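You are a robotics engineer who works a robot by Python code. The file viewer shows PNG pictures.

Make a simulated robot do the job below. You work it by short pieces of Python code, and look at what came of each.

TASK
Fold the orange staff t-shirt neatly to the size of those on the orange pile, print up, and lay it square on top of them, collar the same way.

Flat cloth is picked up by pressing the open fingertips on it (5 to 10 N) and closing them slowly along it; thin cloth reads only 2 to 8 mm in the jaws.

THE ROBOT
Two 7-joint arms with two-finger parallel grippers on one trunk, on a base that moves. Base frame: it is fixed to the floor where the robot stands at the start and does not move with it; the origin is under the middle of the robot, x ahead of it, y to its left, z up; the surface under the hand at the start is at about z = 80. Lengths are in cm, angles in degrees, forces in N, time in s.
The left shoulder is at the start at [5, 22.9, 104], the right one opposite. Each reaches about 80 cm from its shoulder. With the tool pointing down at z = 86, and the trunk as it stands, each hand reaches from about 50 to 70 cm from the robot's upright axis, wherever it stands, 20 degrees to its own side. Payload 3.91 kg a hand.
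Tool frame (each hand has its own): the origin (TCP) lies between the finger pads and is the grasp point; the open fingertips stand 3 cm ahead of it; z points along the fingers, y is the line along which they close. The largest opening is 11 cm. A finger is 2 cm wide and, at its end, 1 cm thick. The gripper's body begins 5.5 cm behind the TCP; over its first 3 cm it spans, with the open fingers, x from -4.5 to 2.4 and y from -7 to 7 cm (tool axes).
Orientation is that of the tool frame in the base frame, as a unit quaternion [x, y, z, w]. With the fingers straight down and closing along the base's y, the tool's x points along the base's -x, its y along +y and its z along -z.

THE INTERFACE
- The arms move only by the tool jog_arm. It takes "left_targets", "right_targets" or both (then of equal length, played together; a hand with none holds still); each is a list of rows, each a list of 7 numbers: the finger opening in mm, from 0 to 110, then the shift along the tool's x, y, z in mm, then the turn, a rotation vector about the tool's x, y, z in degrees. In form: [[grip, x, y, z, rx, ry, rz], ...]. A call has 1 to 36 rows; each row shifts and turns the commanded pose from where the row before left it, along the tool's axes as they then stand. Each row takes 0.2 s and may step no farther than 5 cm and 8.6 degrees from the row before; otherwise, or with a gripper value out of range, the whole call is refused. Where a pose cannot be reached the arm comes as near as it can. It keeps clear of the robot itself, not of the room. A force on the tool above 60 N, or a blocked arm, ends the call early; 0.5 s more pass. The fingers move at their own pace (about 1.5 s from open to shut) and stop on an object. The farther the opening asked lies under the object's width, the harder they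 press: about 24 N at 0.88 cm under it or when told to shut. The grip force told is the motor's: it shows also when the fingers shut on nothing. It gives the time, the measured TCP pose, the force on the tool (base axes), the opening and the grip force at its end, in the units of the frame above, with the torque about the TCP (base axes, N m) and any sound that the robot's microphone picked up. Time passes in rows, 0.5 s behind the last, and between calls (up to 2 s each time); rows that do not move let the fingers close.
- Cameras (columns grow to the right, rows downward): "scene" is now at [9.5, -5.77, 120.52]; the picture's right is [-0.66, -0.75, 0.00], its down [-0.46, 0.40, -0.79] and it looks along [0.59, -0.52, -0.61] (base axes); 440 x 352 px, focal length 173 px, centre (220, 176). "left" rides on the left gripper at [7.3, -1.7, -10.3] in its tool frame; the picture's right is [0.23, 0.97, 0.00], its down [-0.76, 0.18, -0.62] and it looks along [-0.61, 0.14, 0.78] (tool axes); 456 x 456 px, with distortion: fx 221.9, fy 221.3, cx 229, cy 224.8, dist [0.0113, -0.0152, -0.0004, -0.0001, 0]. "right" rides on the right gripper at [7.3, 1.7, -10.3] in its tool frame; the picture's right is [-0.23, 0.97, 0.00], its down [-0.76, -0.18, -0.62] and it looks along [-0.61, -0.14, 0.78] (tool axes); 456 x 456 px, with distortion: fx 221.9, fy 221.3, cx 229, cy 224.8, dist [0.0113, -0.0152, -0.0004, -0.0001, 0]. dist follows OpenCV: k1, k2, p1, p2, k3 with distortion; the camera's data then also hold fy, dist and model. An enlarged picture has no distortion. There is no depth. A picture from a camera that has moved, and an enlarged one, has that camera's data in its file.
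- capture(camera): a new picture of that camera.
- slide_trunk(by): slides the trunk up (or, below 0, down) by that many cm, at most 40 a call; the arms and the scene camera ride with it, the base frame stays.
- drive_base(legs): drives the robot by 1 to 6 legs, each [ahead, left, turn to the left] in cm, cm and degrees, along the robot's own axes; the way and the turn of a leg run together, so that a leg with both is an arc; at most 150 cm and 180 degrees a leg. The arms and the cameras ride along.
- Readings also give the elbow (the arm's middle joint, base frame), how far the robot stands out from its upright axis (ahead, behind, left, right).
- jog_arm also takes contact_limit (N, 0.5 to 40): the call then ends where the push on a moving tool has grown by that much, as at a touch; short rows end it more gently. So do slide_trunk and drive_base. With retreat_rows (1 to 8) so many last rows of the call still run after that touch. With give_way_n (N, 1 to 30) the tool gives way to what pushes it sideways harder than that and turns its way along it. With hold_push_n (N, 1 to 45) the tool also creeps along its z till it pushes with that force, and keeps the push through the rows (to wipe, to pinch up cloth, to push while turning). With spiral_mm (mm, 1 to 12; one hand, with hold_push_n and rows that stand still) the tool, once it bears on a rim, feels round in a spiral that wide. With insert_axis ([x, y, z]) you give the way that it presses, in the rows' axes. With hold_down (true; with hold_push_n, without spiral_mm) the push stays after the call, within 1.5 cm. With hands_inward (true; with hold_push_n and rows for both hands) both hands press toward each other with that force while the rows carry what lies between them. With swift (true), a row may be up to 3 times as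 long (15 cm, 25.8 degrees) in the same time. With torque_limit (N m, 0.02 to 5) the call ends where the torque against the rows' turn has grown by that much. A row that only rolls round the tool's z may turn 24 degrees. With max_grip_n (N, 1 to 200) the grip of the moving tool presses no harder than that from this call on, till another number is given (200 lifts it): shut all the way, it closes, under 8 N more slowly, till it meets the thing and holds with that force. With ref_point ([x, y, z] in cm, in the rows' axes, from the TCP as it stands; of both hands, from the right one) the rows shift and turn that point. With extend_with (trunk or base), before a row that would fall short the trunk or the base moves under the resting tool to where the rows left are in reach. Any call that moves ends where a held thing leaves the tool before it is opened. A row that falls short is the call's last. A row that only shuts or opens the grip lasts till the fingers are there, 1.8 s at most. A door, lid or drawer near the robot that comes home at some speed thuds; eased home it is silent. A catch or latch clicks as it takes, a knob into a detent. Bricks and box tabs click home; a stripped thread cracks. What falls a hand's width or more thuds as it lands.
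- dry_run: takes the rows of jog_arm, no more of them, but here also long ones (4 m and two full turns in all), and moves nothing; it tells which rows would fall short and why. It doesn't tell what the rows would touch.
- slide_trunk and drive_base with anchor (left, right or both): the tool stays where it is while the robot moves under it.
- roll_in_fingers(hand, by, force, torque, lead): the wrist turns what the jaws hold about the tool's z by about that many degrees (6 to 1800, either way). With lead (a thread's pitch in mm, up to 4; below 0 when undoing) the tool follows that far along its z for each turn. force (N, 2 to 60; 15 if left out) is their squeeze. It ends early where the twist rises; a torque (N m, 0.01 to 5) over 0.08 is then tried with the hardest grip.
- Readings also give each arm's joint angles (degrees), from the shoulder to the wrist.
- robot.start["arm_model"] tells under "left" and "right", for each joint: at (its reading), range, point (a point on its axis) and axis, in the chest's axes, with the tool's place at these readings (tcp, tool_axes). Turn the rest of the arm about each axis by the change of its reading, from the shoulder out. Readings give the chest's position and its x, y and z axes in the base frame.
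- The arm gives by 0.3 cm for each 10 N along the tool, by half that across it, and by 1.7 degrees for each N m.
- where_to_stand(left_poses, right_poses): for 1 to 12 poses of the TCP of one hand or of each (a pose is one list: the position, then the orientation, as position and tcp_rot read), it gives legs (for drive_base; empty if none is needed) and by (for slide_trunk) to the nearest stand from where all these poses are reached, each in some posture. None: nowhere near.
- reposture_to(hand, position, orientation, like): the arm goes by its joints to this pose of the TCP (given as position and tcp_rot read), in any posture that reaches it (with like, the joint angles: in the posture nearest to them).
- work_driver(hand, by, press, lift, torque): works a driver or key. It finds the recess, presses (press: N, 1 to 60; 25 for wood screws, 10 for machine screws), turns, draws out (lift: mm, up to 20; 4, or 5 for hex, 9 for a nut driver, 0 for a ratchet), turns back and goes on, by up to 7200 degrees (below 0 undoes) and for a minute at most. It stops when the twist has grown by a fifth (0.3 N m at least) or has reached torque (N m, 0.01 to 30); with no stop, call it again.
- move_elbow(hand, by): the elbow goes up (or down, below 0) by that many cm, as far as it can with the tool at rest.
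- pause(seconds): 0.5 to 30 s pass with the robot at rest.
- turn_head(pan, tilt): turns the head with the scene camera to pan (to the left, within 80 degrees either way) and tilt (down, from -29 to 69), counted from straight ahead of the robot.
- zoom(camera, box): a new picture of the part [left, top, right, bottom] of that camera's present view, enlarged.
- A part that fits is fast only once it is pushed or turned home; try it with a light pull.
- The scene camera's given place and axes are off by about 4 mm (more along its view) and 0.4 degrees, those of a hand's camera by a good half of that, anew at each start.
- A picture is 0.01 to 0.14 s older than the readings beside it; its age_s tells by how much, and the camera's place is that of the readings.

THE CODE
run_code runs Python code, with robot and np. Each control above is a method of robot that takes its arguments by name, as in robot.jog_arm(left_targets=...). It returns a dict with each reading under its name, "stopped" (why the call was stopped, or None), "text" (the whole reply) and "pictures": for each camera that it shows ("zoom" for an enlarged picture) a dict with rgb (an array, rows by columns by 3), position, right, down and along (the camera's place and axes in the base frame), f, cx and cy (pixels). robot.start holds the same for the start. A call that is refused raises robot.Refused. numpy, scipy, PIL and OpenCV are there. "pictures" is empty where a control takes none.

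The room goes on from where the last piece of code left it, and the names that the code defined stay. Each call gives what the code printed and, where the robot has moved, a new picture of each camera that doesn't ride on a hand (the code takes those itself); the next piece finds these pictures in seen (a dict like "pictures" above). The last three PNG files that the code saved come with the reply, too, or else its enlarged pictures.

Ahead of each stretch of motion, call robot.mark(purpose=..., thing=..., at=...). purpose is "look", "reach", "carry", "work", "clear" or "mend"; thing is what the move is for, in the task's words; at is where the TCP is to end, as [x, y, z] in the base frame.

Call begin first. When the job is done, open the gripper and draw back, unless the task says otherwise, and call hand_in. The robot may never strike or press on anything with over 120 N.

Request:
begin()

```text
The code runs in /workdir/runs/start0.
time: 0.0
left_position: [41.05, -7.78, 105.67]
left_tcp_rot: [-0.002, 1.0, -0.002, 0.002]
left_contact_force: [0.0, 0.0, 0.0]
left_torque: [0.0, 0.0, 0.0]
left_finger_gap: 10.99
left_grip_force: 0.1
left_joint angles: [120.0, -0.8, -90.2, 72.6, -61.1, 97.8, -104.3]
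left_elbow: [31.79, 20.48, 119.51]
right_position: [32.83, -35.68, 104.59]
right_tcp_rot: [0.0, 1.0, -0.001, 0.003]
right_contact_force: [0.0, 0.0, 0.0]
right_torque: [0.0, 0.0, 0.0]
right_finger_gap: 10.99
right_grip_force: 0.0
right_joint angles: [-1.1, 115.8, 24.7, 114.8, -56.8, 98.0, -146.8]
right_elbow: [7.11, -50.4, 118.2]
trunk travel left (down, up): [-26.0, 24.3]
robot x, y, heading: [-0.11, -0.3, 0.2]
stands out: [45.0, 30.0, 30.0, 58.0]
chest position: [0.01, 0.0, 104.01]
chest axes: [[1.0, 0.0, 0.0], [0.0, 1.0, 0.0], [0.0, 0.0, 1.0]]
head pan, tilt: [-41.3, 37.8]
at 0 s; pictures: scene
```

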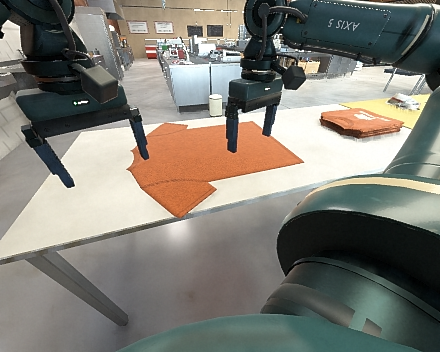

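```python
import numpy as np, cv2
from PIL import Image
print(robot.start.keys())
print(robot.start['text'])
print(robot.start['arm_model'])
def save(p,name,scale=1):
    im=Image.fromarray(p['rgb'])
    if scale!=1: im=im.resize((int(im.width*scale),int(im.height*scale)),Image.LANCZOS)
    im.save(name)
S=robot.capture(camera='scene')
L=robot.capture(camera='left')
R=robot.capture(camera='right')
for r in (S,L,R):
    for k,p in r['pictures'].items():
        print(k,{a:b for a,b in p.items() if a!='rgb'})
save(S['pictures']['scene'],'s.png',2.5);save(L['pictures']['left'],'l.png',2);save(R['pictures']['right'],'r.png',2)
```

```text
dict_keys(['stopped', 'text', 'time', 'left_position', 'left_tcp_rot', 'left_contact_force', 'left_torque', 'left_finger_gap', 'left_grip_force', 'left_joint angles', 'left_elbow', 'right_position', 'right_tcp_rot', 'right_contact_force', 'right_torque', 'right_finger_gap', 'right_grip_force', 'right_joint angles', 'right_elbow', 'trunk travel left (down, up)', 'robot x, y, heading', 'stands out', 'chest position', 'chest axes', 'head pan, tilt', 'pictures', 'arm_model'])
time: 0.0
left_position: [41.05, -7.78, 105.67]
left_tcp_rot: [-0.002, 1.0, -0.002, 0.002]
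left_contact_force: [0.0, 0.0, 0.0]
left_torque: [0.0, 0.0, 0.0]
left_finger_gap: 10.99
left_grip_force: 0.1
left_joint angles: [120.0, -0.8, -90.2, 72.6, -61.1, 97.8, -104.3]
left_elbow: [31.79, 20.48, 119.51]
right_position: [32.83, -35.68, 104.59]
right_tcp_rot: [0.0, 1.0, -0.001, 0.003]
right_contact_force: [0.0, 0.0, 0.0]
right_torque: [0.0, 0.0, 0.0]
right_finger_gap: 10.99
right_grip_force: 0.0
right_joint angles: [-1.1, 115.8, 24.7, 114.8, -56.8, 98.0, -146.8]
right_elbow: [7.11, -50.4, 118.2]
trunk travel left (down, up): [-26.0, 24.3]
robot x, y, heading: [-0.11, -0.3, 0.2]
stands out: [45.0, 30.0, 30.0, 58.0]
chest position: [0.01, 0.0, 104.01]
chest axes: [[1.0, 0.0, 0.0], [0.0, 1.0, 0.0], [0.0, 0.0, 1.0]]
head pan, tilt: [-41.3, 37.8]
{'left': {'at': [120.03, -0.77, -90.21, 72.57, -61.12, 97.78, -104.35], 'range': [[-66.0, 170.0], [-23.0, 147.0], [-147.0, 147.0], [2.0, 144.0], [-164.0, 164.0], [-115.0, 115.0], [-172.0, 172.0]], 'point': [[5.0, 16.46, 0.0], [5.0, 22.9, 0.0], [13.05, 22.77, 4.65], [31.82, 20.48, 15.49], [35.87, 11.86, 17.8], [40.97, -7.69, 20.66], [40.99, -7.71, 15.16]], 'axis': [[0.0, -1.0, 0.0], [-0.5004, 0.0, 0.8658], [-0.8657, 0.0135, -0.5004], [0.5005, 0.0037, -0.8657], [-0.2499, 0.9581, -0.1403], [0.9675, 0.2527, 0.0025], [-0.0037, 0.0043, 1.0]], 'slides': [False, False, False, False, False, False, False], 'tcp': [41.04, -7.77, 1.66], 'tool_axes': [[-1.0, -0.005, -0.0037], [-0.005, 1.0, -0.0043], [0.0037, -0.0043, -1.0]]}, 'right': {'at': [-1.12, 115.8, 24.72, 114.78, -56.8, 97.97, -146.82], 'range': [[-66.0, 170.0], [-23.0, 147.0], [-147.0, 147.0], [2.0, 144.0], [-164.0, 164.0], [-115.0, 115.0], [-172.0, 172.0]], 'point': [[5.0, -16.46, 0.0], [5.0, -22.9, 0.0], [5.08, -31.27, 4.05], [7.09, -50.45, 14.21], [15.82, -46.72, 16.67], [32.71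, -35.65, 19.6], [32.74, -35.66, 14.1]], 'axis': [[0.0, -1.0, 0.0], [-0.9998, 0.0, 0.0195], [0.0085, -0.9003, 0.4352], [-0.4021, 0.3954, 0.8258], [0.8277, 0.5426, 0.1432], [-0.5477, 0.8366, -0.0042], [0.0062, -0.0009, -1.0]], 'slides': [False, False, False, False, False, False, False], 'tcp': [32.83, -35.67, 0.6], 'tool_axes': [[-1.0, -0.0005, -0.0062], [-0.0005, 1.0, -0.0009], [0.0062, -0.0009, -1.0]]}}
scene {'position': array([  9.5 ,  -5.77, 120.52]), 'right': array([-0.6595, -0.7517,  0.    ]), 'down': array([-0.4605,  0.404 , -0.7904]), 'along': array([ 0.5941, -0.5212, -0.6126]), 'f': 173.2, 'cx': 220.0, 'cy': 176.0, 'age_s': 0.022}
left {'position': array([ 33.71,  -9.49, 116.  ]), 'right': array([-0.2305,  0.9731, -0.005 ]), 'down': array([0.7583, 0.1829, 0.6257]), 'along': array([ 0.6098,  0.1404, -0.78  ]), 'f': 221.9, 'cx': 229.0, 'cy': 224.8, 'fy': 221.3, 'dist': array([ 0.0113, -0.0152, -0.0004, -0.0001,  0.    ]), 'model': 'radial', 'age_s': 0.044}
right {'position': array([ 25.46, -34.01, 114.99]), 'right': array([2.281e-01, 9.737e-01, 7.000e-04]), 'down': array([ 0.7572, -0.1778,  0.6285]), 'along': array([ 0.612 , -0.1428, -0.7778]), 'f': 221.9, 'cx': 229.0, 'cy': 224.8, 'fy': 221.3, 'dist': array([ 0.0113, -0.0152, -0.0004, -0.0001,  0.    ]), 'model': 'radial', 'age_s': 0.037}
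at 0 s; pictures: s.png, l.png, r.png
```

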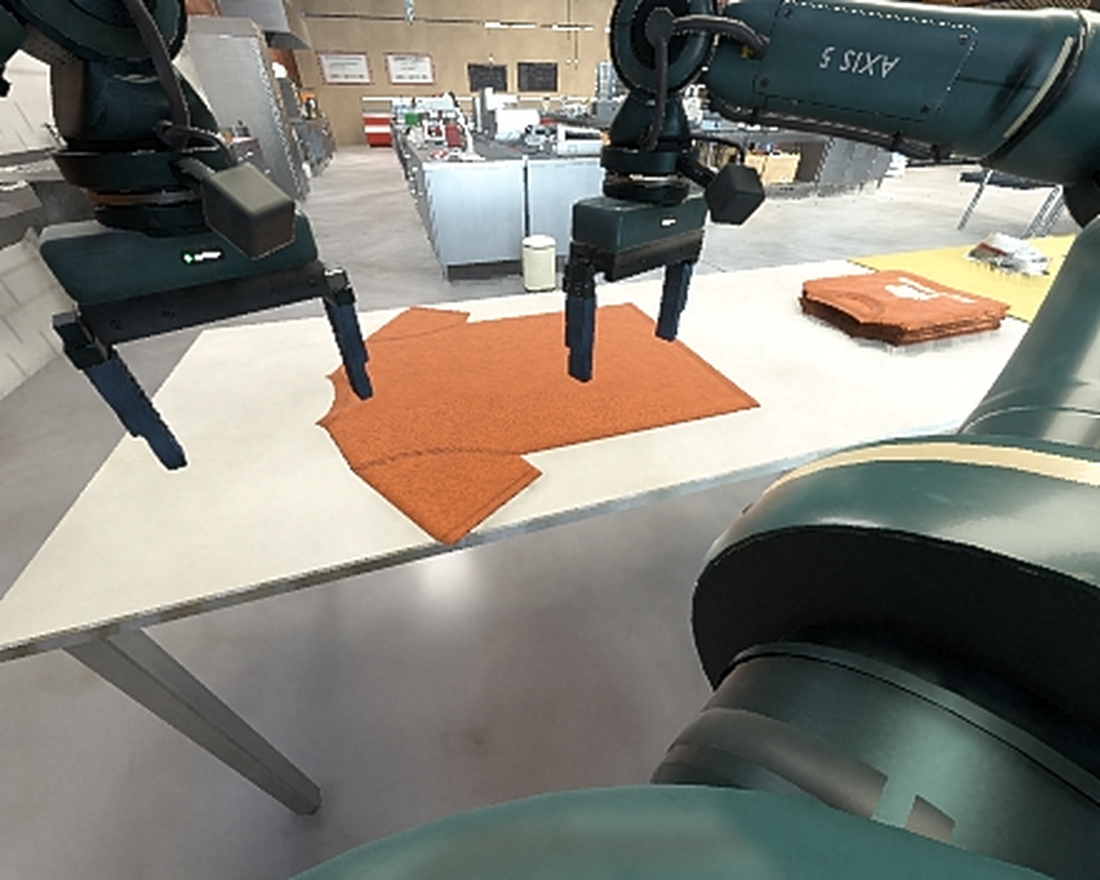

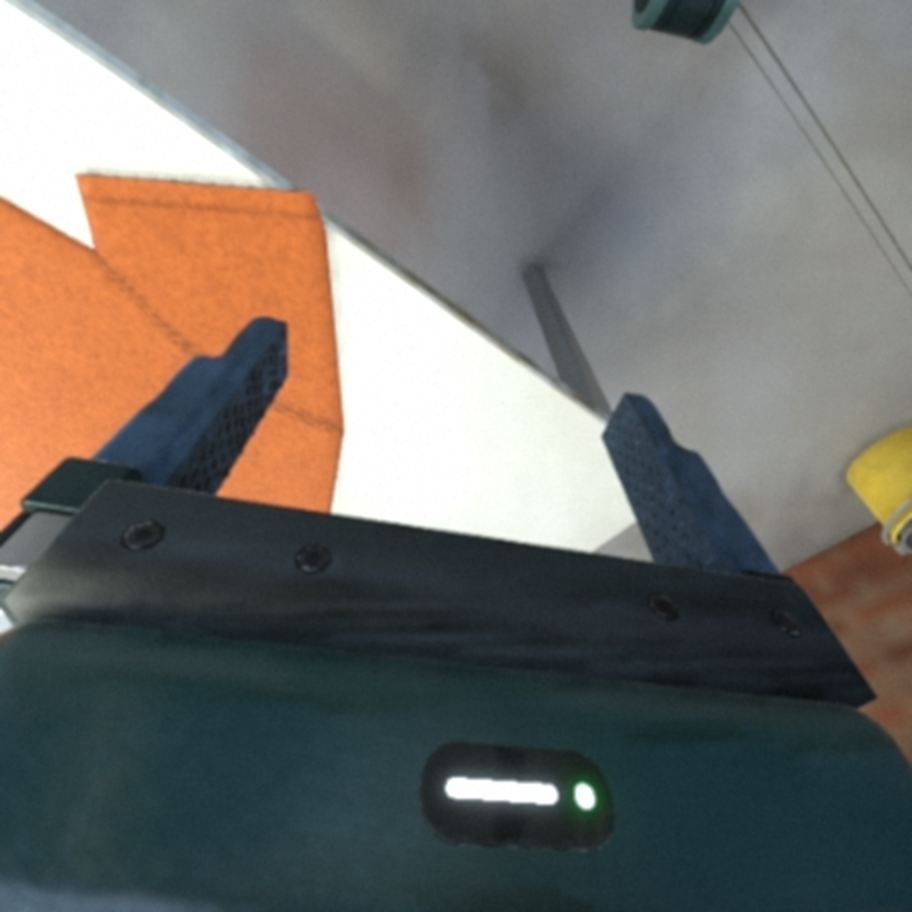

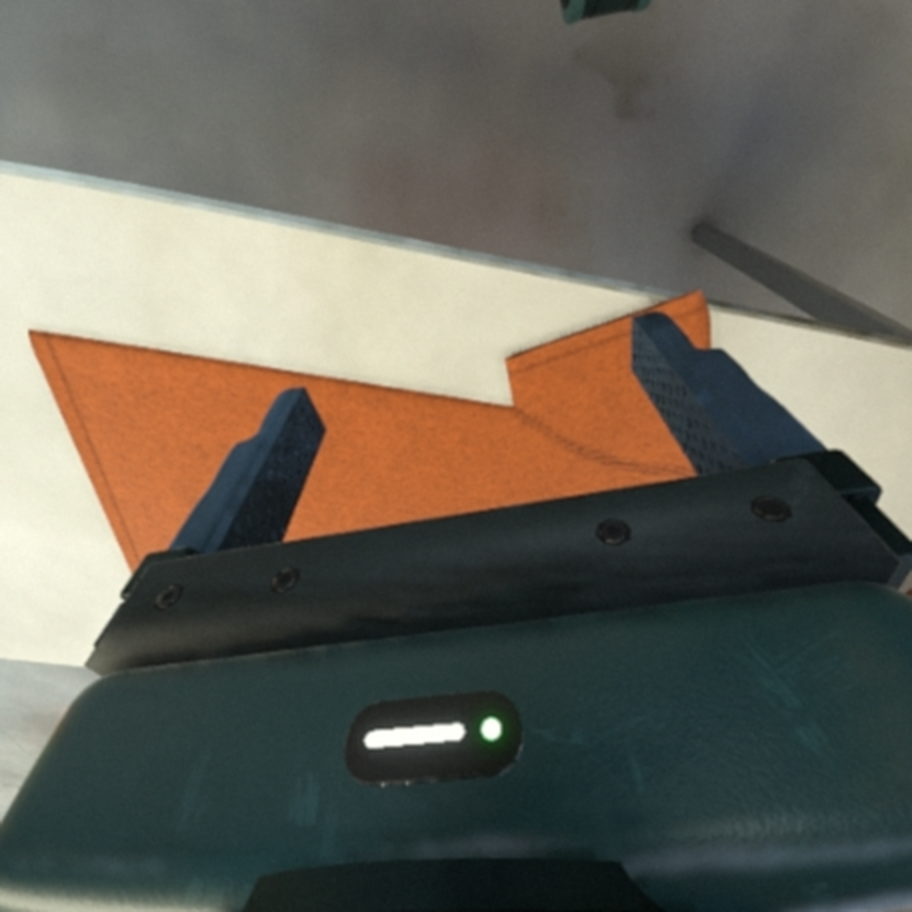

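```python
Z1=robot.zoom(camera='scene',box=[310,80,420,168])['pictures']['zoom']
Z2=robot.zoom(camera='scene',box=[110,100,230,230])['pictures']['zoom']
Z3=robot.zoom(camera='scene',box=[200,100,320,196])['pictures']['zoom']
for z in (Z1,Z2,Z3): print(z['rgb'].shape,{a:b for a,b in z.items() if a!='rgb'})
save(Z1,'z1.png',2);save(Z2,'z2.png',2);save(Z3,'z3.png',2)
```

```text
(352, 440, 3) {'position': array([  9.5 ,  -5.77, 120.52]), 'right': array([-0.6595, -0.7517,  0.    ]), 'down': array([-0.4605,  0.404 , -0.7904]), 'along': array([ 0.5941, -0.5212, -0.6126]), 'f': 692.9, 'cx': -360.0, 'cy': 384.0, 'age_s': 0.022}
(352, 440, 3) {'position': array([  9.5 ,  -5.77, 120.52]), 'right': array([-0.6595, -0.7517,  0.    ]), 'down': array([-0.4605,  0.404 , -0.7904]), 'along': array([ 0.5941, -0.5212, -0.6126]), 'f': 469.1, 'cx': 355.4, 'cy': 205.8, 'age_s': 0.022}
(352, 440, 3) {'position': array([  9.5 ,  -5.77, 120.52]), 'right': array([-0.6595, -0.7517,  0.    ]), 'down': array([-0.4605,  0.404 , -0.7904]), 'along': array([ 0.5941, -0.5212, -0.6126]), 'f': 635.2, 'cx': 73.3, 'cy': 278.7, 'age_s': 0.022}
at 0 s; pictures: z1.png, z2.png, z3.png
```

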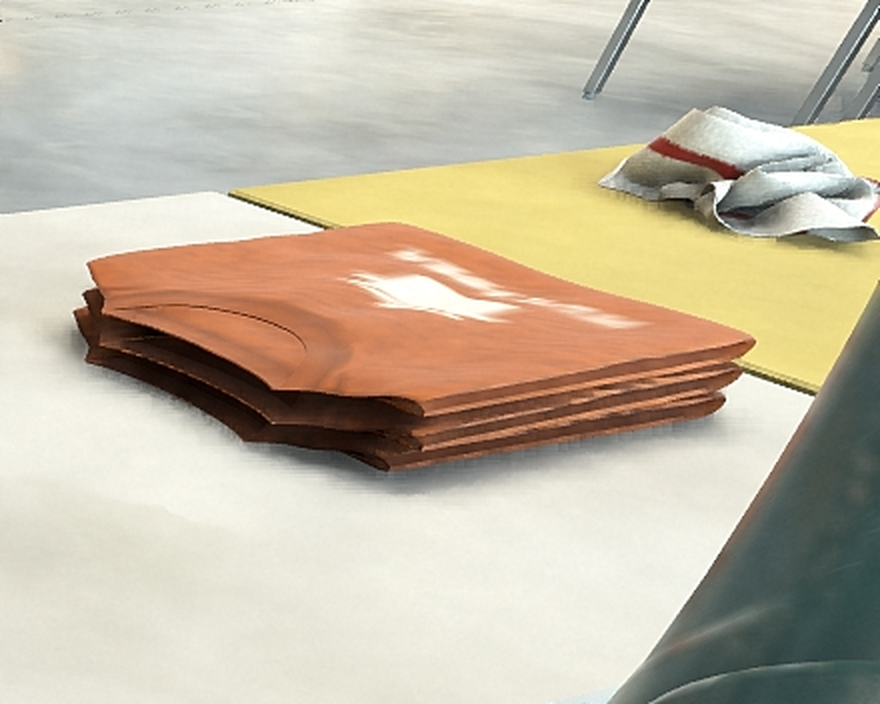

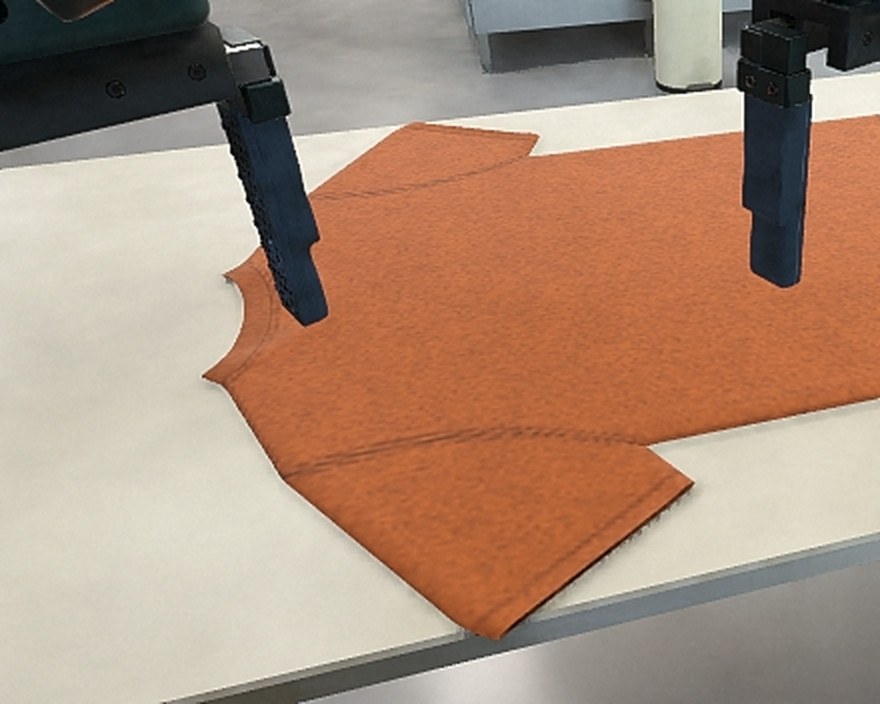

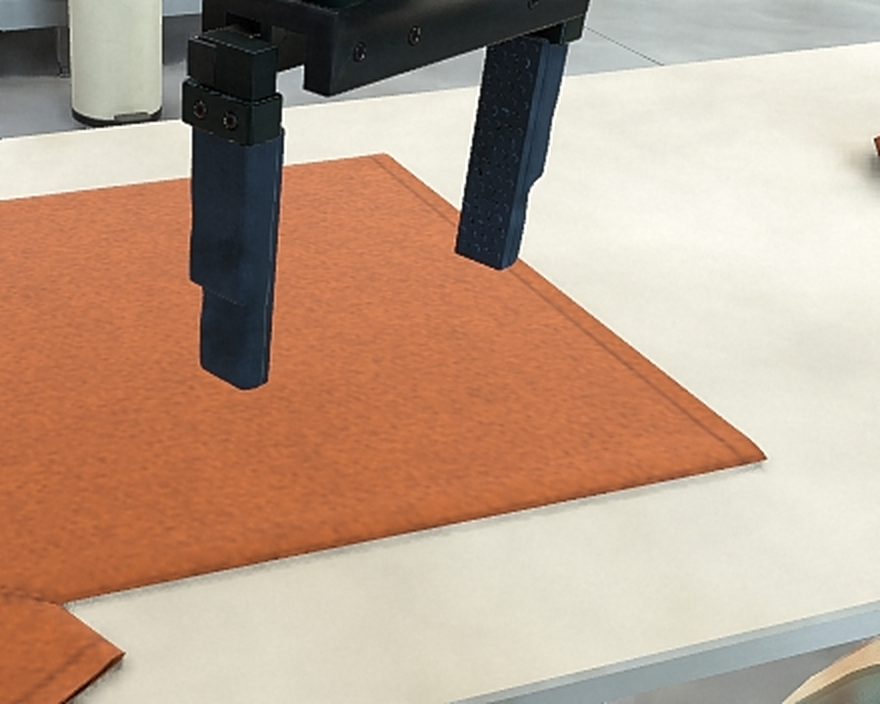

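```python
def ray(p,u,v):
    fy=p.get('fy',p['f'])
    x=(u-p['cx'])/p['f'];y=(v-p['cy'])/fy
    if p.get('dist') is not None:
        K=np.array([[p['f'],0,p['cx']],[0,fy,p['cy']],[0,0,1.]])
        x,y=cv2.undistortPoints(np.array([[[u,v]]],float),K,np.array(p['dist']))[0,0]
    d=np.array(p['along'])+x*np.array(p['right'])+y*np.array(p['down'])
    return np.array(p['position'],float),d/np.linalg.norm(d)
def onz(p,u,v,z=80):
    o,d=ray(p,u,v);return o+d*(z-o[2])/d[2]
def proj(p,P):
    P=np.asarray(P,float);d=P-np.array(p['position'])
    zz=d@np.array(p['along']);x=d@np.array(p['right'])/zz;y=d@np.array(p['down'])/zz
    if p.get('dist') is not None:
        k1,k2,p1,p2,k3=p['dist'];r2=x*x+y*y;r2c=np.minimum(r2,2.5);k=1+k1*r2c+k2*r2c**2
        x,y=x*k+2*p1*x*y+p2*(r2+2*x*x),y*k+p1*(r2+2*y*y)+2*p2*x*y
    u=p['cx']+p['f']*x;v=p['cy']+p.get('fy',p['f'])*y
    return np.where(zz>0,u,-1e4),np.where(zz>0,v,-1e4)
def tri(obs):
    A=np.zeros((3,3));b=np.zeros(3)
    for p,u,v in obs:
        o,d=ray(p,u,v);M=np.eye(3)-np.outer(d,d);A+=M;b+=M@o
    P=np.linalg.solve(A,b)
    return P,[np.round(np.linalg.norm(np.cross(P-ray(*ob)[0],ray(*ob)[1])),2) for ob in obs]
def top(ps,xr,yr,z=80,s=6,name=None,grid=10):
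    if isinstance(ps,dict): ps=[ps]
    xs=np.arange(xr[1],xr[0],-1/s);ys=np.arange(yr[1],yr[0],-1/s)
    X,Y=np.meshgrid(xs,ys,indexing='ij');P=np.stack([X,Y,np.full_like(X,z)],-1)
    out=np.zeros(X.shape+(3,),np.uint8)
    for p in ps:
        u,v=proj(p,P);h,w=p['rgb'].shape[:2]
        m=(u>=0)&(u<=w-1)&(v>=0)&(v<=h-1)
        im=cv2.remap(p['rgb'],(u-0.5).astype('f'),(v-0.5).astype('f'),cv2.INTER_CUBIC)
        out[m]=im[m]
    if grid:
        for x in range(int(np.ceil(xr[0]/grid)*grid),int(xr[1]),grid):
            r=int((xr[1]-x)*s);cv2.line(out,(0,r),(out.shape[1],r),(0,120,255),1);cv2.putText(out,str(x),(2,r-2),0,0.4,(255,0,0),1)
        for y in range(int(np.ceil(yr[0]/grid)*grid),int(yr[1]),grid):
            c=int((yr[1]-y)*s);cv2.line(out,(c,0),(c,out.shape[0]),(0,120,255),1);cv2.putText(out,str(y),(c+2,10),0,0.4,(255,0,0),1)
    if name: Image.fromarray(out).save(name)
    return out
S0=S['pictures']['scene'];L0=L['pictures']['left'];R0=R['pictures']['right']
top([S0,Z1,Z2,Z3],(-30,130),(-190,30),name='t.png',s=5)
print(tri([(Z3,767/2,459/2),(R0,29/2,331/2)]))
print(tri([(Z2,694/2,484/2),(R0,506/2,358/2),(L0,77/2,175/2)]))
print(tri([(Z2,648/2,445/2),(R0,513/2,406/2),(L0,95/2,250/2)]))
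print(tri([(Z2,500/2,639/2),(R0,702/2,290/2),(L0,314/2,193/2)]))
print(tri([(Z2,284/2,479/2),(L0,343/2,432/2)]))
```

```text
(array([ 32.05917379, -72.24566454,  80.43349654]), [np.float64(0.33), np.float64(0.33)])
(array([ 43.75506716, -34.18383309,  80.39372446]), [np.float64(0.22), np.float64(0.14), np.float64(0.23)])
(array([ 48.86532463, -34.36370962,  80.26701034]), [np.float64(0.27), np.float64(0.16), np.float64(0.24)])
(array([ 41.37738071, -18.37210861,  80.21950069]), [np.float64(0.28), np.float64(0.2), np.float64(0.1)])
(array([ 63.49851476, -15.10819225,  78.54847129]), [np.float64(0.08), np.float64(0.08)])
at 0 s; pictures: t.png
```

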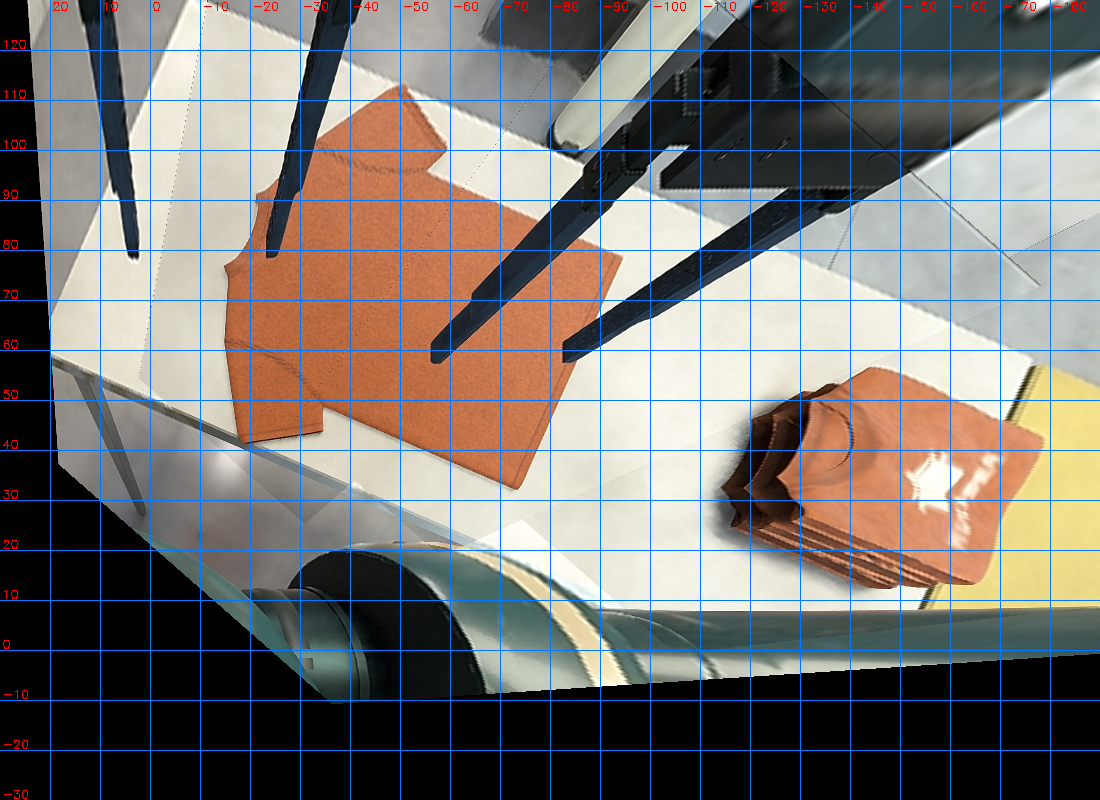

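```python
# table near edge from right-hand camera (top edge of the table)
e=[onz(R0,0/2,163/2),onz(R0,400/2,240/2),onz(R0,911/2,338/2)]
print(np.round(e,1))
Za=robot.zoom(camera='scene',box=[0,200,100,280])['pictures']['zoom']
Zb=robot.zoom(camera='scene',box=[240,150,340,230])['pictures']['zoom']
Zc=robot.zoom(camera='scene',box=[316,85,410,160])['pictures']['zoom']
save(Za,'z1.png',2);save(Zb,'z2.png',2)
th=np.radians(-24.3)
U=np.array([np.cos(th),np.sin(th),0]);V=np.array([-np.sin(th),np.cos(th),0]);Zv=np.array([0,0,1.])
def T(P): P=np.asarray(P,float);return np.array([P@U,P@V,P[2]])
def B(u,v,z): return u*U+v*V+z*Zv
def topT(ps,ur,vr,z=80,s=6,name=None,grid=10,marks=()):
    if isinstance(ps,dict): ps=[ps]
    xs=np.arange(ur[1],ur[0],-1/s);ys=np.arange(vr[1],vr[0],-1/s)
    X,Y=np.meshgrid(xs,ys,indexing='ij');P=X[...,None]*U+Y[...,None]*V+z*Zv
    out=np.zeros(X.shape+(3,),np.uint8)
    for p in ps:
        u,v=proj(p,P);h,w=p['rgb'].shape[:2]
        m=(u>=1.5)&(u<=w-2)&(v>=1.5)&(v<=h-2)
        im=cv2.remap(p['rgb'],(u-0.5).astype('f'),(v-0.5).astype('f'),cv2.INTER_CUBIC)
        out[m]=im[m]
    if grid:
        ov=out.copy()
        for x in range(int(np.ceil(ur[0]/grid)*grid),int(ur[1])+1,grid):
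            r=int(round((ur[1]-x)*s));cv2.line(ov,(0,r),(out.shape[1],r),(0,120,255),1)
        for y in range(int(np.ceil(vr[0]/grid)*grid),int(vr[1])+1,grid):
            c=int(round((vr[1]-y)*s));cv2.line(ov,(c,0),(c,out.shape[0]),(0,120,255),1)
        out=cv2.addWeighted(ov,0.45,out,0.55,0)
        for x in range(int(np.ceil(ur[0]/grid)*grid),int(ur[1])+1,grid):
            cv2.putText(out,str(x),(2,int((ur[1]-x)*s)-2),0,0.45,(255,0,0),1)
        for y in range(int(np.ceil(vr[0]/grid)*grid),int(vr[1])+1,grid):
            cv2.putText(out,str(y),(int((vr[1]-y)*s)+2,12),0,0.45,(255,0,0),1)
    for m in marks: cv2.circle(out,(int((vr[1]-m[1])*s),int((ur[1]-m[0])*s)),4,(0,255,0),1)
    if name: Image.fromarray(out).save(name)
    return out
topT([S0,Za,Zb,Z1,Z2,Z3],(35,135),(-140,50),z=80.2,name='t.png',s=7)
for n,(p,a,b) in dict(hemN=(Z3,767,459),hemF=(Z3,386,153),pitN=(Z2,648,445),slvN_lo=(Z2,694,484),slvN_up=(Z2,500,639),shN=(Z2,284,479),neckN=(Z2,202,376),neckF=(Z2,223,274),shF=(Z2,308,196),slvF_up=(Z2,412,123),slvF_lo=(Z2,539,135),pitF=(Z2,532,155)).items():
    print(n,np.round(T(onz(p,a/2,b/2,80.3)),1))
print([np.round(T(x),1) for x in e])
```

```text
[[ 21.8 -64.8  80. ]
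 [ 32.8 -40.1  80. ]
 [ 49.9  -0.3  80. ]]
hemN [ 59.1 -53.2  80.3]
hemF [109.9 -53.5  80.3]
pitN [ 58.4 -11.4  80.3]
slvN_lo [ 53.8 -13.3  80.3]
slvN_up [45.   0.  80.3]
shN [61.9 11.7 80.3]
neckN [75.7 18.1 80.3]
neckF [91.5 18.1 80.3]
shF [105.8  11.6  80.3]
slvF_up [123.1   0.7  80.3]
slvF_lo [115.1 -12.8  80.3]
pitF [109.6 -11.2  80.3]
[array([ 46.5, -50.1,  80. ]), array([ 46.4, -23. ,  80. ]), array([45.6, 20.3, 80. ])]
at 0 s; pictures: z1.png, z2.png, t.png
```

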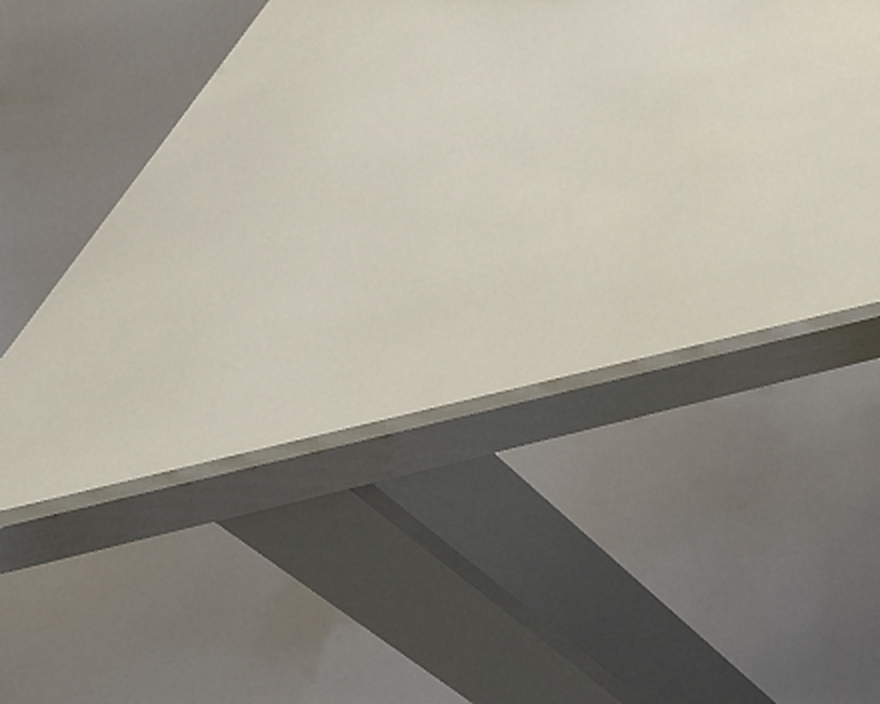

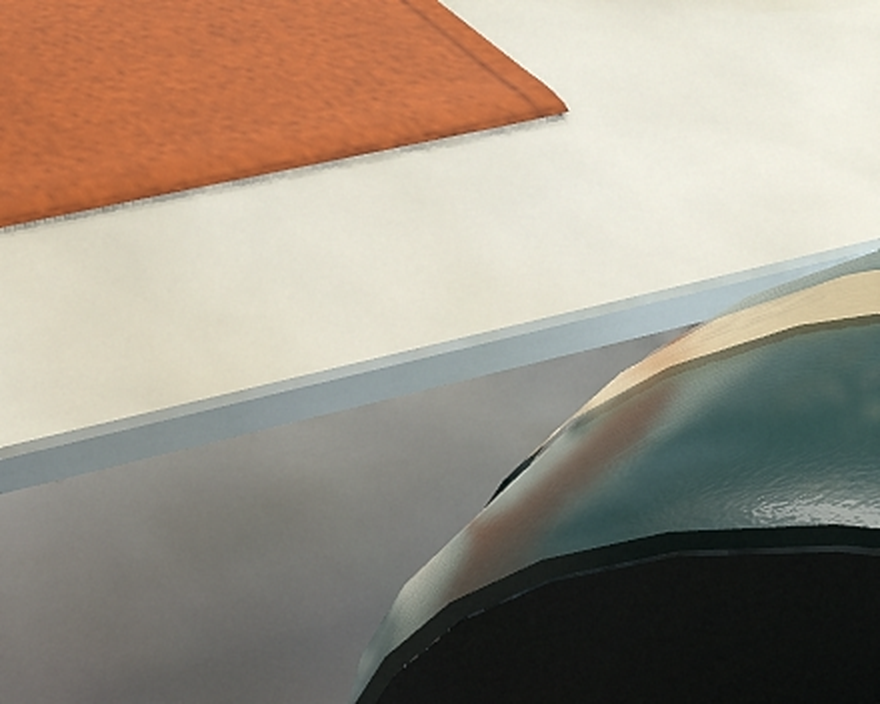

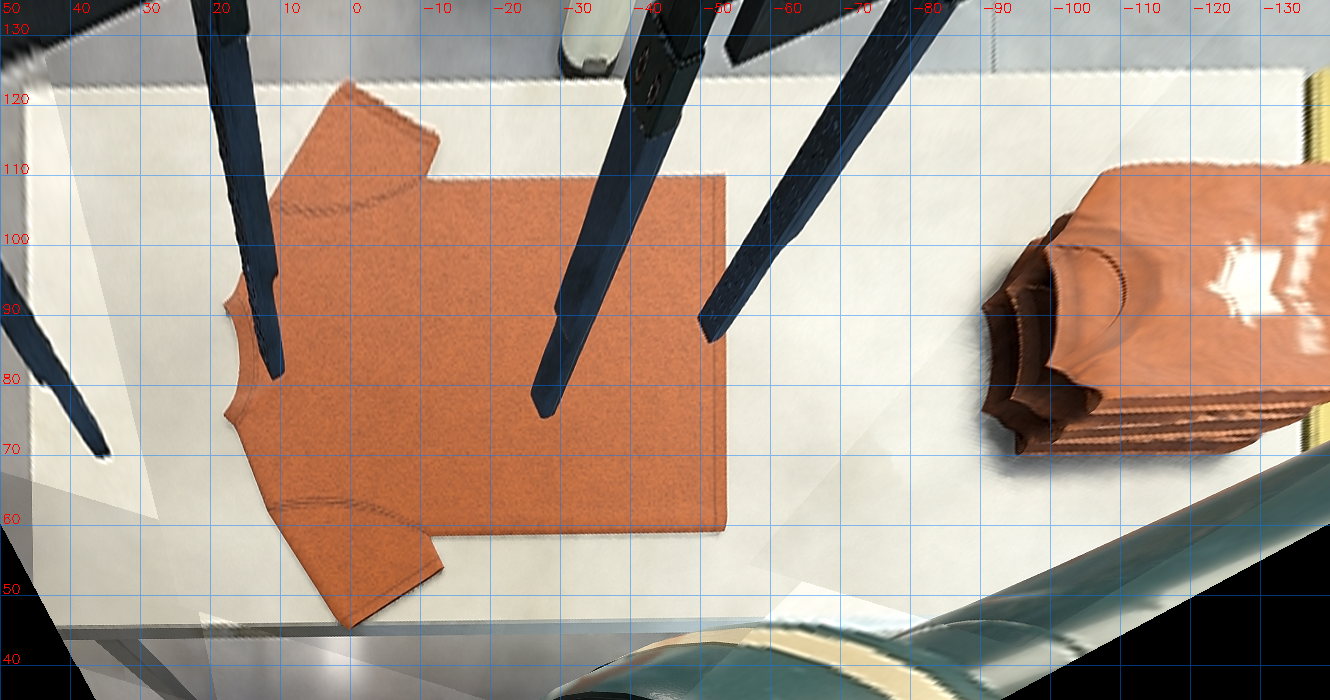

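```python
from scipy.spatial.transform import Rotation as Rot, Slerp
th=np.radians(-23.8)
U=np.array([np.cos(th),np.sin(th),0]);V=np.array([-np.sin(th),np.cos(th),0])
R0m=np.array([[-1,0,0],[0,1,0],[0,0,-1.]])
def Rz(a): return Rot.from_euler('z',a,degrees=True).as_matrix()
def ori(yaw=0,tu=0,tv=0):
    # tool pointing down, closing along V when yaw=0; tu: fingers lean to +U; tv: fingers lean to +V
    M=Rz(np.degrees(th)+yaw)@R0m
    M=Rot.from_rotvec(-V*np.radians(tu)).as_matrix()@M
    M=Rot.from_rotvec(U*np.radians(tv)).as_matrix()@M
    return M
print(ori(0,30)[:,2]@U, ori(0,0,30)[:,2]@V)
def pose7(p,M): return list(map(float,p))+list(map(float,Rot.from_matrix(M).as_quat()))
for u in (70,80,85,90,95,100,105,110):
    r=robot.where_to_stand(left_poses=[pose7(B(u,0,83),ori())],right_poses=[pose7(B(u,-50,83),ori())])
    print(u,r['text'])
```

```text
0.4999999999999999 0.4999999999999999
70 legs: [[15.0, -30.0, 0.0]]
by: 0.0
80 legs: [[22.5, -22.5, 0.0], [0.0, 0.0, -15.0]]
by: 0.0
85 legs: [[15.0, -45.0, 0.0], [0.0, 0.0, -30.0]]
by: 0.0
90 legs: [[15.0, -45.0, 0.0], [0.0, 0.0, -30.0]]
by: 0.0
95 legs: [[120.0, -75.0, 0.0], [0.0, 0.0, -30.0]]
by: 0.0
100 legs: [[112.5, -90.0, 0.0], [0.0, 0.0, -15.0]]
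by: 0.0
105 legs: [[120.0, -75.0, 0.0], [0.0, 0.0, -15.0]]
by: 0.0
110 legs: [[120.0, -82.5, 0.0]]
by: 0.0
at 0 s; pictures: scene
```

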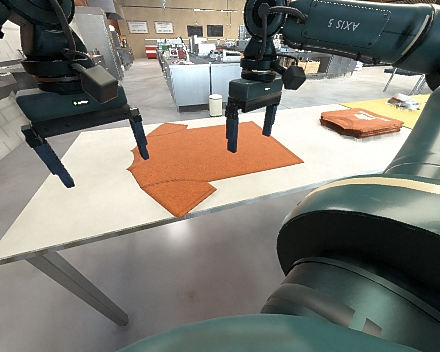

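```python
res=[]
for v in (-10,-17,-24,-31,-38):
  for u in (91,93,95):
    r=robot.where_to_stand(left_poses=[pose7(B(u,v+22,83),ori())],right_poses=[pose7(B(u,v-22,83),ori())])
    lg=r.get('legs')
    if lg:
        p=np.array([-0.11+lg[0][0],-0.3+lg[0][1],0]);print(v,u,np.round(T(p)[:2],1),lg,r.get('by'))
    else: print(v,u,r['text'])
```

```text
-10 91 legs: None
by: None
-10 93 [140.1 -20.5] [[120.0, -75.0, 0.0], [0.0, 0.0, -15.0]] 0.0
-10 95 [140.1 -20.5] [[120.0, -75.0, 0.0], [0.0, 0.0, -15.0]] 0.0
-17 91 [140.1 -20.5] [[120.0, -75.0, 0.0], [0.0, 0.0, -30.0]] 0.0
-17 93 [134.   -6.8] [[120.0, -60.0, 0.0], [0.0, 0.0, -15.0]] -20.0
-17 95 [134.   -6.8] [[120.0, -60.0, 0.0], [0.0, 0.0, -15.0]] -20.0
-24 91 [ 31.9 -35.4] [[15.0, -45.0, 0.0], [0.0, 0.0, -30.0]] 0.0
-24 93 [140.1 -20.5] [[120.0, -75.0, 0.0], [0.0, 0.0, -15.0]] 0.0
-24 95 [140.1 -20.5] [[120.0, -75.0, 0.0], [0.0, 0.0, -15.0]] 0.0
-31 91 [ 31.9 -35.4] [[15.0, -45.0, 0.0], [0.0, 0.0, -30.0]] 0.0
-31 93 [139.3 -37.3] [[112.5, -90.0, 0.0], [0.0, 0.0, -15.0]] 0.0
-31 95 [139.3 -37.3] [[112.5, -90.0, 0.0], [0.0, 0.0, -15.0]] 0.0
-38 91 [ 31.9 -35.4] [[15.0, -45.0, 0.0], [0.0, 0.0, -30.0]] 0.0
-38 93 [139.3 -37.3] [[112.5, -90.0, 0.0], [0.0, 0.0, -15.0]] 0.0
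-38 95 [139.3 -37.3] [[112.5, -90.0, 0.0], [0.0, 0.0, -15.0]] 0.0
at 0 s; pictures: scene
```

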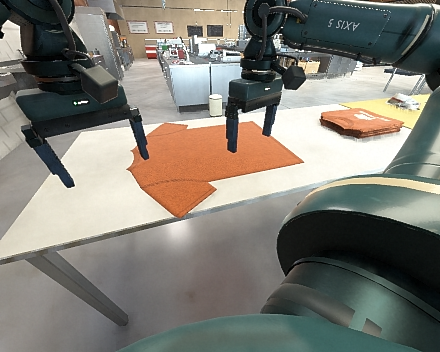

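```python
for z in (80.5,81):
    print(z,{n:np.round(T(onz(Z1,a/2,b/2,z))[:2],1).tolist() for n,(a,b) in dict(NL=(388,468),NR=(724,406),FL=(75,315),nkN=(245,440),nkF=(85,362)).items()})
for z in (84,84.5,85,85.5):
    print(z,{n:np.round(T(onz(Z1,a/2,b/2,z))[:2],1).tolist() for n,(a,b) in dict(NL=(423,404),NR=(755,341),FL=(88,264),FR=(398,224),nkN=(272,390),nkF=(102,310)).items()})
from scipy.optimize import least_squares
AM=robot.start['arm_model']
def fk(h,q,full=False):
    m=AM[h];R=np.eye(3);t=np.zeros(3);pts=[]
    for i in range(7):
        a=np.array(m['axis'][i]);p=np.array(m['point'][i]);pts.append(R@p+t)
        Ri=Rot.from_rotvec(a/np.linalg.norm(a)*np.radians(q[i]-m['at'][i])).as_matrix()
        t=R@(p-Ri@p)+t;R=R@Ri
    P=R@np.array(m['tcp'])+t;M=R@np.array(m['tool_axes']).T
    return (P,M,pts) if full else (P,M)
def ik(h,P,M,stand,q0=None,zc=104):
    # stand=(u,v,heading relative to table normal)
    Rc=Rz(np.degrees(th)+stand[2]);c=B(stand[0],stand[1],zc)
    Pl=Rc.T@(P-c);Ml=Rc.T@M
    rg=np.array(AM[h]['range']);q0=np.array(AM[h]['at'] if q0 is None else q0,float)
    lo,hi=rg[:,0]+3,rg[:,1]-3
    def f(q):
        p,m=fk(h,q);return np.r_[p-Pl,Rot.from_matrix(m@Ml.T).as_rotvec()*30,(q-q0)*0.002]
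    s=least_squares(f,np.clip(q0,lo+.1,hi-.1),bounds=(lo,hi))
    e=f(s.x);return s.x,np.linalg.norm(e[:3]),np.degrees(np.linalg.norm(e[3:6])/30)
for st in ((5,-25,0),(10,-25,0)):
  for h,pts in (('left',[(48,-1,83,0),(48,-1,83,20),(28,-1,84,25),(28,-1,84,0),(50,-1,104,0),(71,-1,85,0),(71,-1,85,-20)]),('right',[(60,-50,83,0),(60,-50,83,20),(40,-50,84,25),(50,-50,93,0),(59,-50,85,-30)])):
    q=None
    for u,v,z,t in pts:
        q,e1,e2=ik(h,B(u,v,z),ori(0,t),st,q);print(st,h,(u,v,z,t),np.round(q),round(e1,1),round(e2,1),np.round(fk(h,q,True)[2][3]))
```

```text
80.5 {'NL': [69.1, -95.7], 'NR': [69.5, -127.5], 'FL': [98.3, -96.9], 'nkN': [75.3, -90.3], 'nkF': [89.9, -90.2]}
81 {'NL': [68.4, -94.5], 'NR': [68.8, -125.9], 'FL': [97.2, -95.7], 'nkN': [74.5, -89.2], 'nkF': [88.9, -89.1]}
84 {'NL': [70.5, -98.1], 'NR': [71.8, -131.0], 'FL': [99.9, -98.1], 'FR': [100.6, -131.8], 'nkN': [75.3, -90.7], 'nkF': [91.0, -91.2]}
84.5 {'NL': [69.7, -96.8], 'NR': [71.0, -129.2], 'FL': [98.7, -96.7], 'FR': [99.3, -130.0], 'nkN': [74.4, -89.5], 'nkF': [89.9, -90.0]}
85 {'NL': [68.9, -95.5], 'NR': [70.2, -127.4], 'FL': [97.5, -95.4], 'FR': [98.1, -128.2], 'nkN': [73.5, -88.2], 'nkF': [88.8, -88.8]}
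85.5 {'NL': [68.1, -94.2], 'NR': [69.3, -125.7], 'FL': [96.3, -94.1], 'FR': [96.9, -126.4], 'nkN': [72.6, -87.0], 'nkF': [87.7, -87.5]}
(5, -25, 0) left (48, -1, 83, 0) [ 104.   54. -111.  110.  -86.   78. -125.] 0.0 0.0 [24. 47.  4.]
(5, -25, 0) left (48, -1, 83, 20) [ 103.   61. -111.  125. -110.   70. -112.] 0.0 0.0 [21. 49.  3.]
(5, -25, 0) left (28, -1, 84, 25) [  21.   52.  -18.  141. -120.  112. -127.] 10.3 11.8 [ 14.  47. -17.]
(5, -25, 0) left (28, -1, 84, 0) [  39.   61.  -37.  141.  -95.  112. -111.] 4.3 5.2 [ 16.  50. -11.]
(5, -25, 0) left (50, -1, 104, 0) [ 108.   47.  -80.   95.  -75.  112. -129.] 0.0 0.0 [26. 44.  7.]
(5, -25, 0) left (71, -1, 85, 0) [  90.   12.  -90.   23.  -90.   90. -169.] 0.3 0.4 [36. 28.  0.]
(5, -25, 0) left (71, -1, 85, -20) [  89.   10.  -88.   19.  -90.  104. -169.] 4.9 5.9 [36. 26. -0.]
(5, -25, 0) right (60, -50, 83, 0) [ -63.  144.   44.   84.  -63.   63. -147.] 2.0 2.2 [ 29. -40.  10.]
(5, -25, 0) right (60, -50, 83, 20) [ -60.  142.   40.   96.  -85.   46. -127.] 0.0 0.0 [ 28. -41.  11.]
(5, -25, 0) right (40, -50, 84, 25) [ -47.  116.   35.  141. -115.   61. -100.] 1.5 1.5 [ 17. -50.   9.]
(5, -25, 0) right (50, -50, 93, 0) [ -53.  131.   56.  104.  -68.   80. -134.] 0.0 0.0 [ 23. -45.  12.]
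(5, -25, 0) right (59, -50, 85, -30) [ -63.  144.   45.   77.  -48.   88. -155.] 7.1 8.6 [ 29. -40.  10.]
(10, -25, 0) left (48, -1, 83, 0) [ 104.   60. -111.  122.  -88.   79. -119.] 0.0 0.0 [22. 49.  4.]
(10, -25, 0) left (48, -1, 83, 20) [ 103.   67. -112.  136. -113.   73. -107.] 0.0 0.0 [19. 51.  2.]
(10, -25, 0) left (28, -1, 84, 25) [   8.   52.   -2.  141. -115.  112. -135.] 13.8 16.2 [ 10.  47. -19.]
(10, -25, 0) left (28, -1, 84, 0) [  36.   63.  -35.  141.  -91.  112. -111.] 7.9 9.5 [ 15.  50. -11.]
(10, -25, 0) left (50, -1, 104, 0) [ 110.   53.  -79.  106.  -70.  112. -122.] 0.0 0.0 [24. 46.  7.]
(10, -25, 0) left (71, -1, 85, 0) [  91.   28.  -92.   55.  -89.   89. -153.] 0.0 0.0 [33. 36.  0.]
(10, -25, 0) left (71, -1, 85, -20) [  89.   11.  -87.   21.  -90.  108. -169.] 1.4 1.6 [36. 27. -1.]
(10, -25, 0) right (60, -50, 83, 0) [ -59.  144.   40.   92.  -63.   61. -142.] 0.0 0.0 [ 28. -40.  12.]
(10, -25, 0) right (60, -50, 83, 20) [ -54.  137.   36.  109.  -92.   46. -118.] 0.0 0.0 [ 25. -43.  12.]
(10, -25, 0) right (40, -50, 84, 25) [ -40.  118.   27.  141. -109.   56. -103.] 5.2 5.7 [ 16. -50.  11.]
(10, -25, 0) right (50, -50, 93, 0) [ -42.  129.   46.  115.  -66.   76. -130.] 0.0 0.0 [ 20. -46.  14.]
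(10, -25, 0) right (59, -50, 85, -30) [ -63.  144.   44.   81.  -47.   88. -152.] 4.1 4.9 [ 29. -40.  10.]
at 0 s; pictures: none, as the robot has not moved
```

```python
def show(h,st,zc,pts,q,yaw=0):
    for u,v,z,t in pts:
        q,e1,e2=ik(h,B(u,v,z),ori(yaw,t),st,q,zc);print(h,st,zc,(u,v,z,t),np.round(q).astype(int),round(e1,1),round(e2,1),np.round(fk(h,q,True)[2][3]))
    return q
for qr in ([90,50,90,100,85,80,0],[90,50,90,100,85,80,120],[60,50,60,100,-85,-80,-60]):
    q=show('right',(7,-25,0),114,[(60,-50,83,25),(40,-50,85,15),(50,-50,93,0)],qr)
    q=show('right',(28,-25,0),114,[(52,-50,93,-10),(59,-50,85,-35),(88,-50,83,20),(68,-50,85,35)],q)
q=show('left',(7,-25,0),114,[(48,-1,83,25),(28,-1,86,0),(36,-1,100,0),(50,-1,104,0),(58,-1,102,-10)],[90,50,-90,100,-85,80,-120])
q=show('left',(28,-25,0),114,[(58,-1,102,-10),(72,-1,85,-35),(100,-1,83,30),(78,-1,103,30),(56,-1,85,40)],q)
```

```text
right (7, -25, 0) 114 (60, -50, 83, 25) [107 -20 144  93 106  39  95] 3.8 4.5 [ 34. -13.   7.]
right (7, -25, 0) 114 (40, -50, 85, 15) [117 -20 144 136 119  54  59] 5.5 6.5 [ 32. -13.  12.]
right (7, -25, 0) 114 (50, -50, 93, 0) [127 -20 144 104  59  55 125] 4.9 5.9 [ 30. -13.  16.]
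right (28, -25, 0) 114 (52, -50, 93, -10) [138 -20 144 141  62  45  99] 5.2 6.2 [ 26. -13.  21.]
right (28, -25, 0) 114 (59, -50, 85, -35) [108 -20 144 100  43  68 136] 4.6 5.5 [ 34. -13.   8.]
right (28, -25, 0) 114 (88, -50, 83, 20) [104 -20 144  75  78  35 129] 0.7 0.8 [ 34. -13.   6.]
right (28, -25, 0) 114 (68, -50, 85, 35) [111 -20 144 131 140  66  49] 5.6 6.7 [ 33. -13.   9.]
right (7, -25, 0) 114 (60, -50, 83, 25) [107 -20 144  93 106  39  95] 3.8 4.5 [ 34. -13.   7.]
right (7, -25, 0) 114 (40, -50, 85, 15) [117 -20 144 136 119  54  59] 5.5 6.5 [ 32. -13.  12.]
right (7, -25, 0) 114 (50, -50, 93, 0) [127 -20 144 104  59  55 125] 4.9 5.9 [ 30. -13.  16.]
right (28, -25, 0) 114 (52, -50, 93, -10) [138 -20 144 141  62  45  99] 5.2 6.2 [ 26. -13.  21.]
right (28, -25, 0) 114 (59, -50, 85, -35) [108 -20 144 100  43  68 136] 4.6 5.5 [ 34. -13.   8.]
right (28, -25, 0) 114 (88, -50, 83, 20) [104 -20 144  75  78  35 129] 0.7 0.8 [ 34. -13.   6.]
right (28, -25, 0) 114 (68, -50, 85, 35) [111 -20 144 131 140  66  49] 5.6 6.7 [ 33. -13.   9.]
right (7, -25, 0) 114 (60, -50, 83, 25) [ 27 -20  23 100 -19 -93 -25] 0.0 0.0 [ 20. -13. -25.]
right (7, -25, 0) 114 (40, -50, 85, 15) [  -3  -20   13  138  -16 -112  -26] 1.4 2.8 [  5. -13. -29.]
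right (7, -25, 0) 114 (50, -50, 93, 0) [  30  -20   22  105  -34 -112  -31] 8.4 12.0 [ 21. -13. -24.]
right (28, -25, 0) 114 (52, -50, 93, -10) [ -17  -20    4  141  -29 -112  -25] 12.9 17.3 [ -2. -12. -28.]
right (28, -25, 0) 114 (59, -50, 85, -35) [  66  -20   86   74  -99 -112  -55] 11.8 12.1 [ 32. -14. -12.]
right (28, -25, 0) 114 (88, -50, 83, 20) [ 44 -20  33  77 -29 -88 -25] 0.0 0.0 [ 27. -13. -20.]
right (28, -25, 0) 114 (68, -50, 85, 35) [ -1 -20  15 134  -7 -94 -24] 0.0 0.0 [  7. -13. -29.]
left (7, -25, 0) 114 (48, -1, 83, 25) [  73   63 -100  126 -137   66 -105] 0.0 0.0 [20. 50. -5.]
left (7, -25, 0) 114 (28, -1, 86, 0) [  32   68  -56  141 -114   92 -114] 4.3 4.8 [ 13.  51. -10.]
left (7, -25, 0) 114 (36, -1, 100, 0) [  60   63  -44  140  -84  112 -107] 0.0 0.0 [19. 50. -6.]
left (7, -25, 0) 114 (50, -1, 104, 0) [  81   51  -62  108  -89  112 -124] 0.0 0.0 [26. 46. -2.]
left (7, -25, 0) 114 (58, -1, 102, -10) [  87   39  -73   79  -88  112 -139] 0.0 0.0 [30. 41. -1.]
left (28, -25, 0) 114 (58, -1, 102, -10) [  86   64  -71  131  -71  107 -111] 0.0 0.0 [20. 50. -0.]
left (28, -25, 0) 114 (72, -1, 85, -35) [  72   36  -85   72  -81  109 -142] 0.0 0.0 [30. 40. -8.]
left (28, -25, 0) 114 (100, -1, 83, 30) [  76   19  -89   35 -106   48 -157] 0.0 0.0 [34. 31. -7.]
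left (28, -25, 0) 114 (78, -1, 103, 30) [  93   58  -83  116 -110   82 -122] 0.0 0.0 [23. 48.  1.]
left (28, -25, 0) 114 (56, -1, 85, 40) [ -33   21    6  141 -161   67 -169] 6.0 5.6 [ -9.  34. -25.]
at 0 s; pictures: none, as the robot has not moved
```

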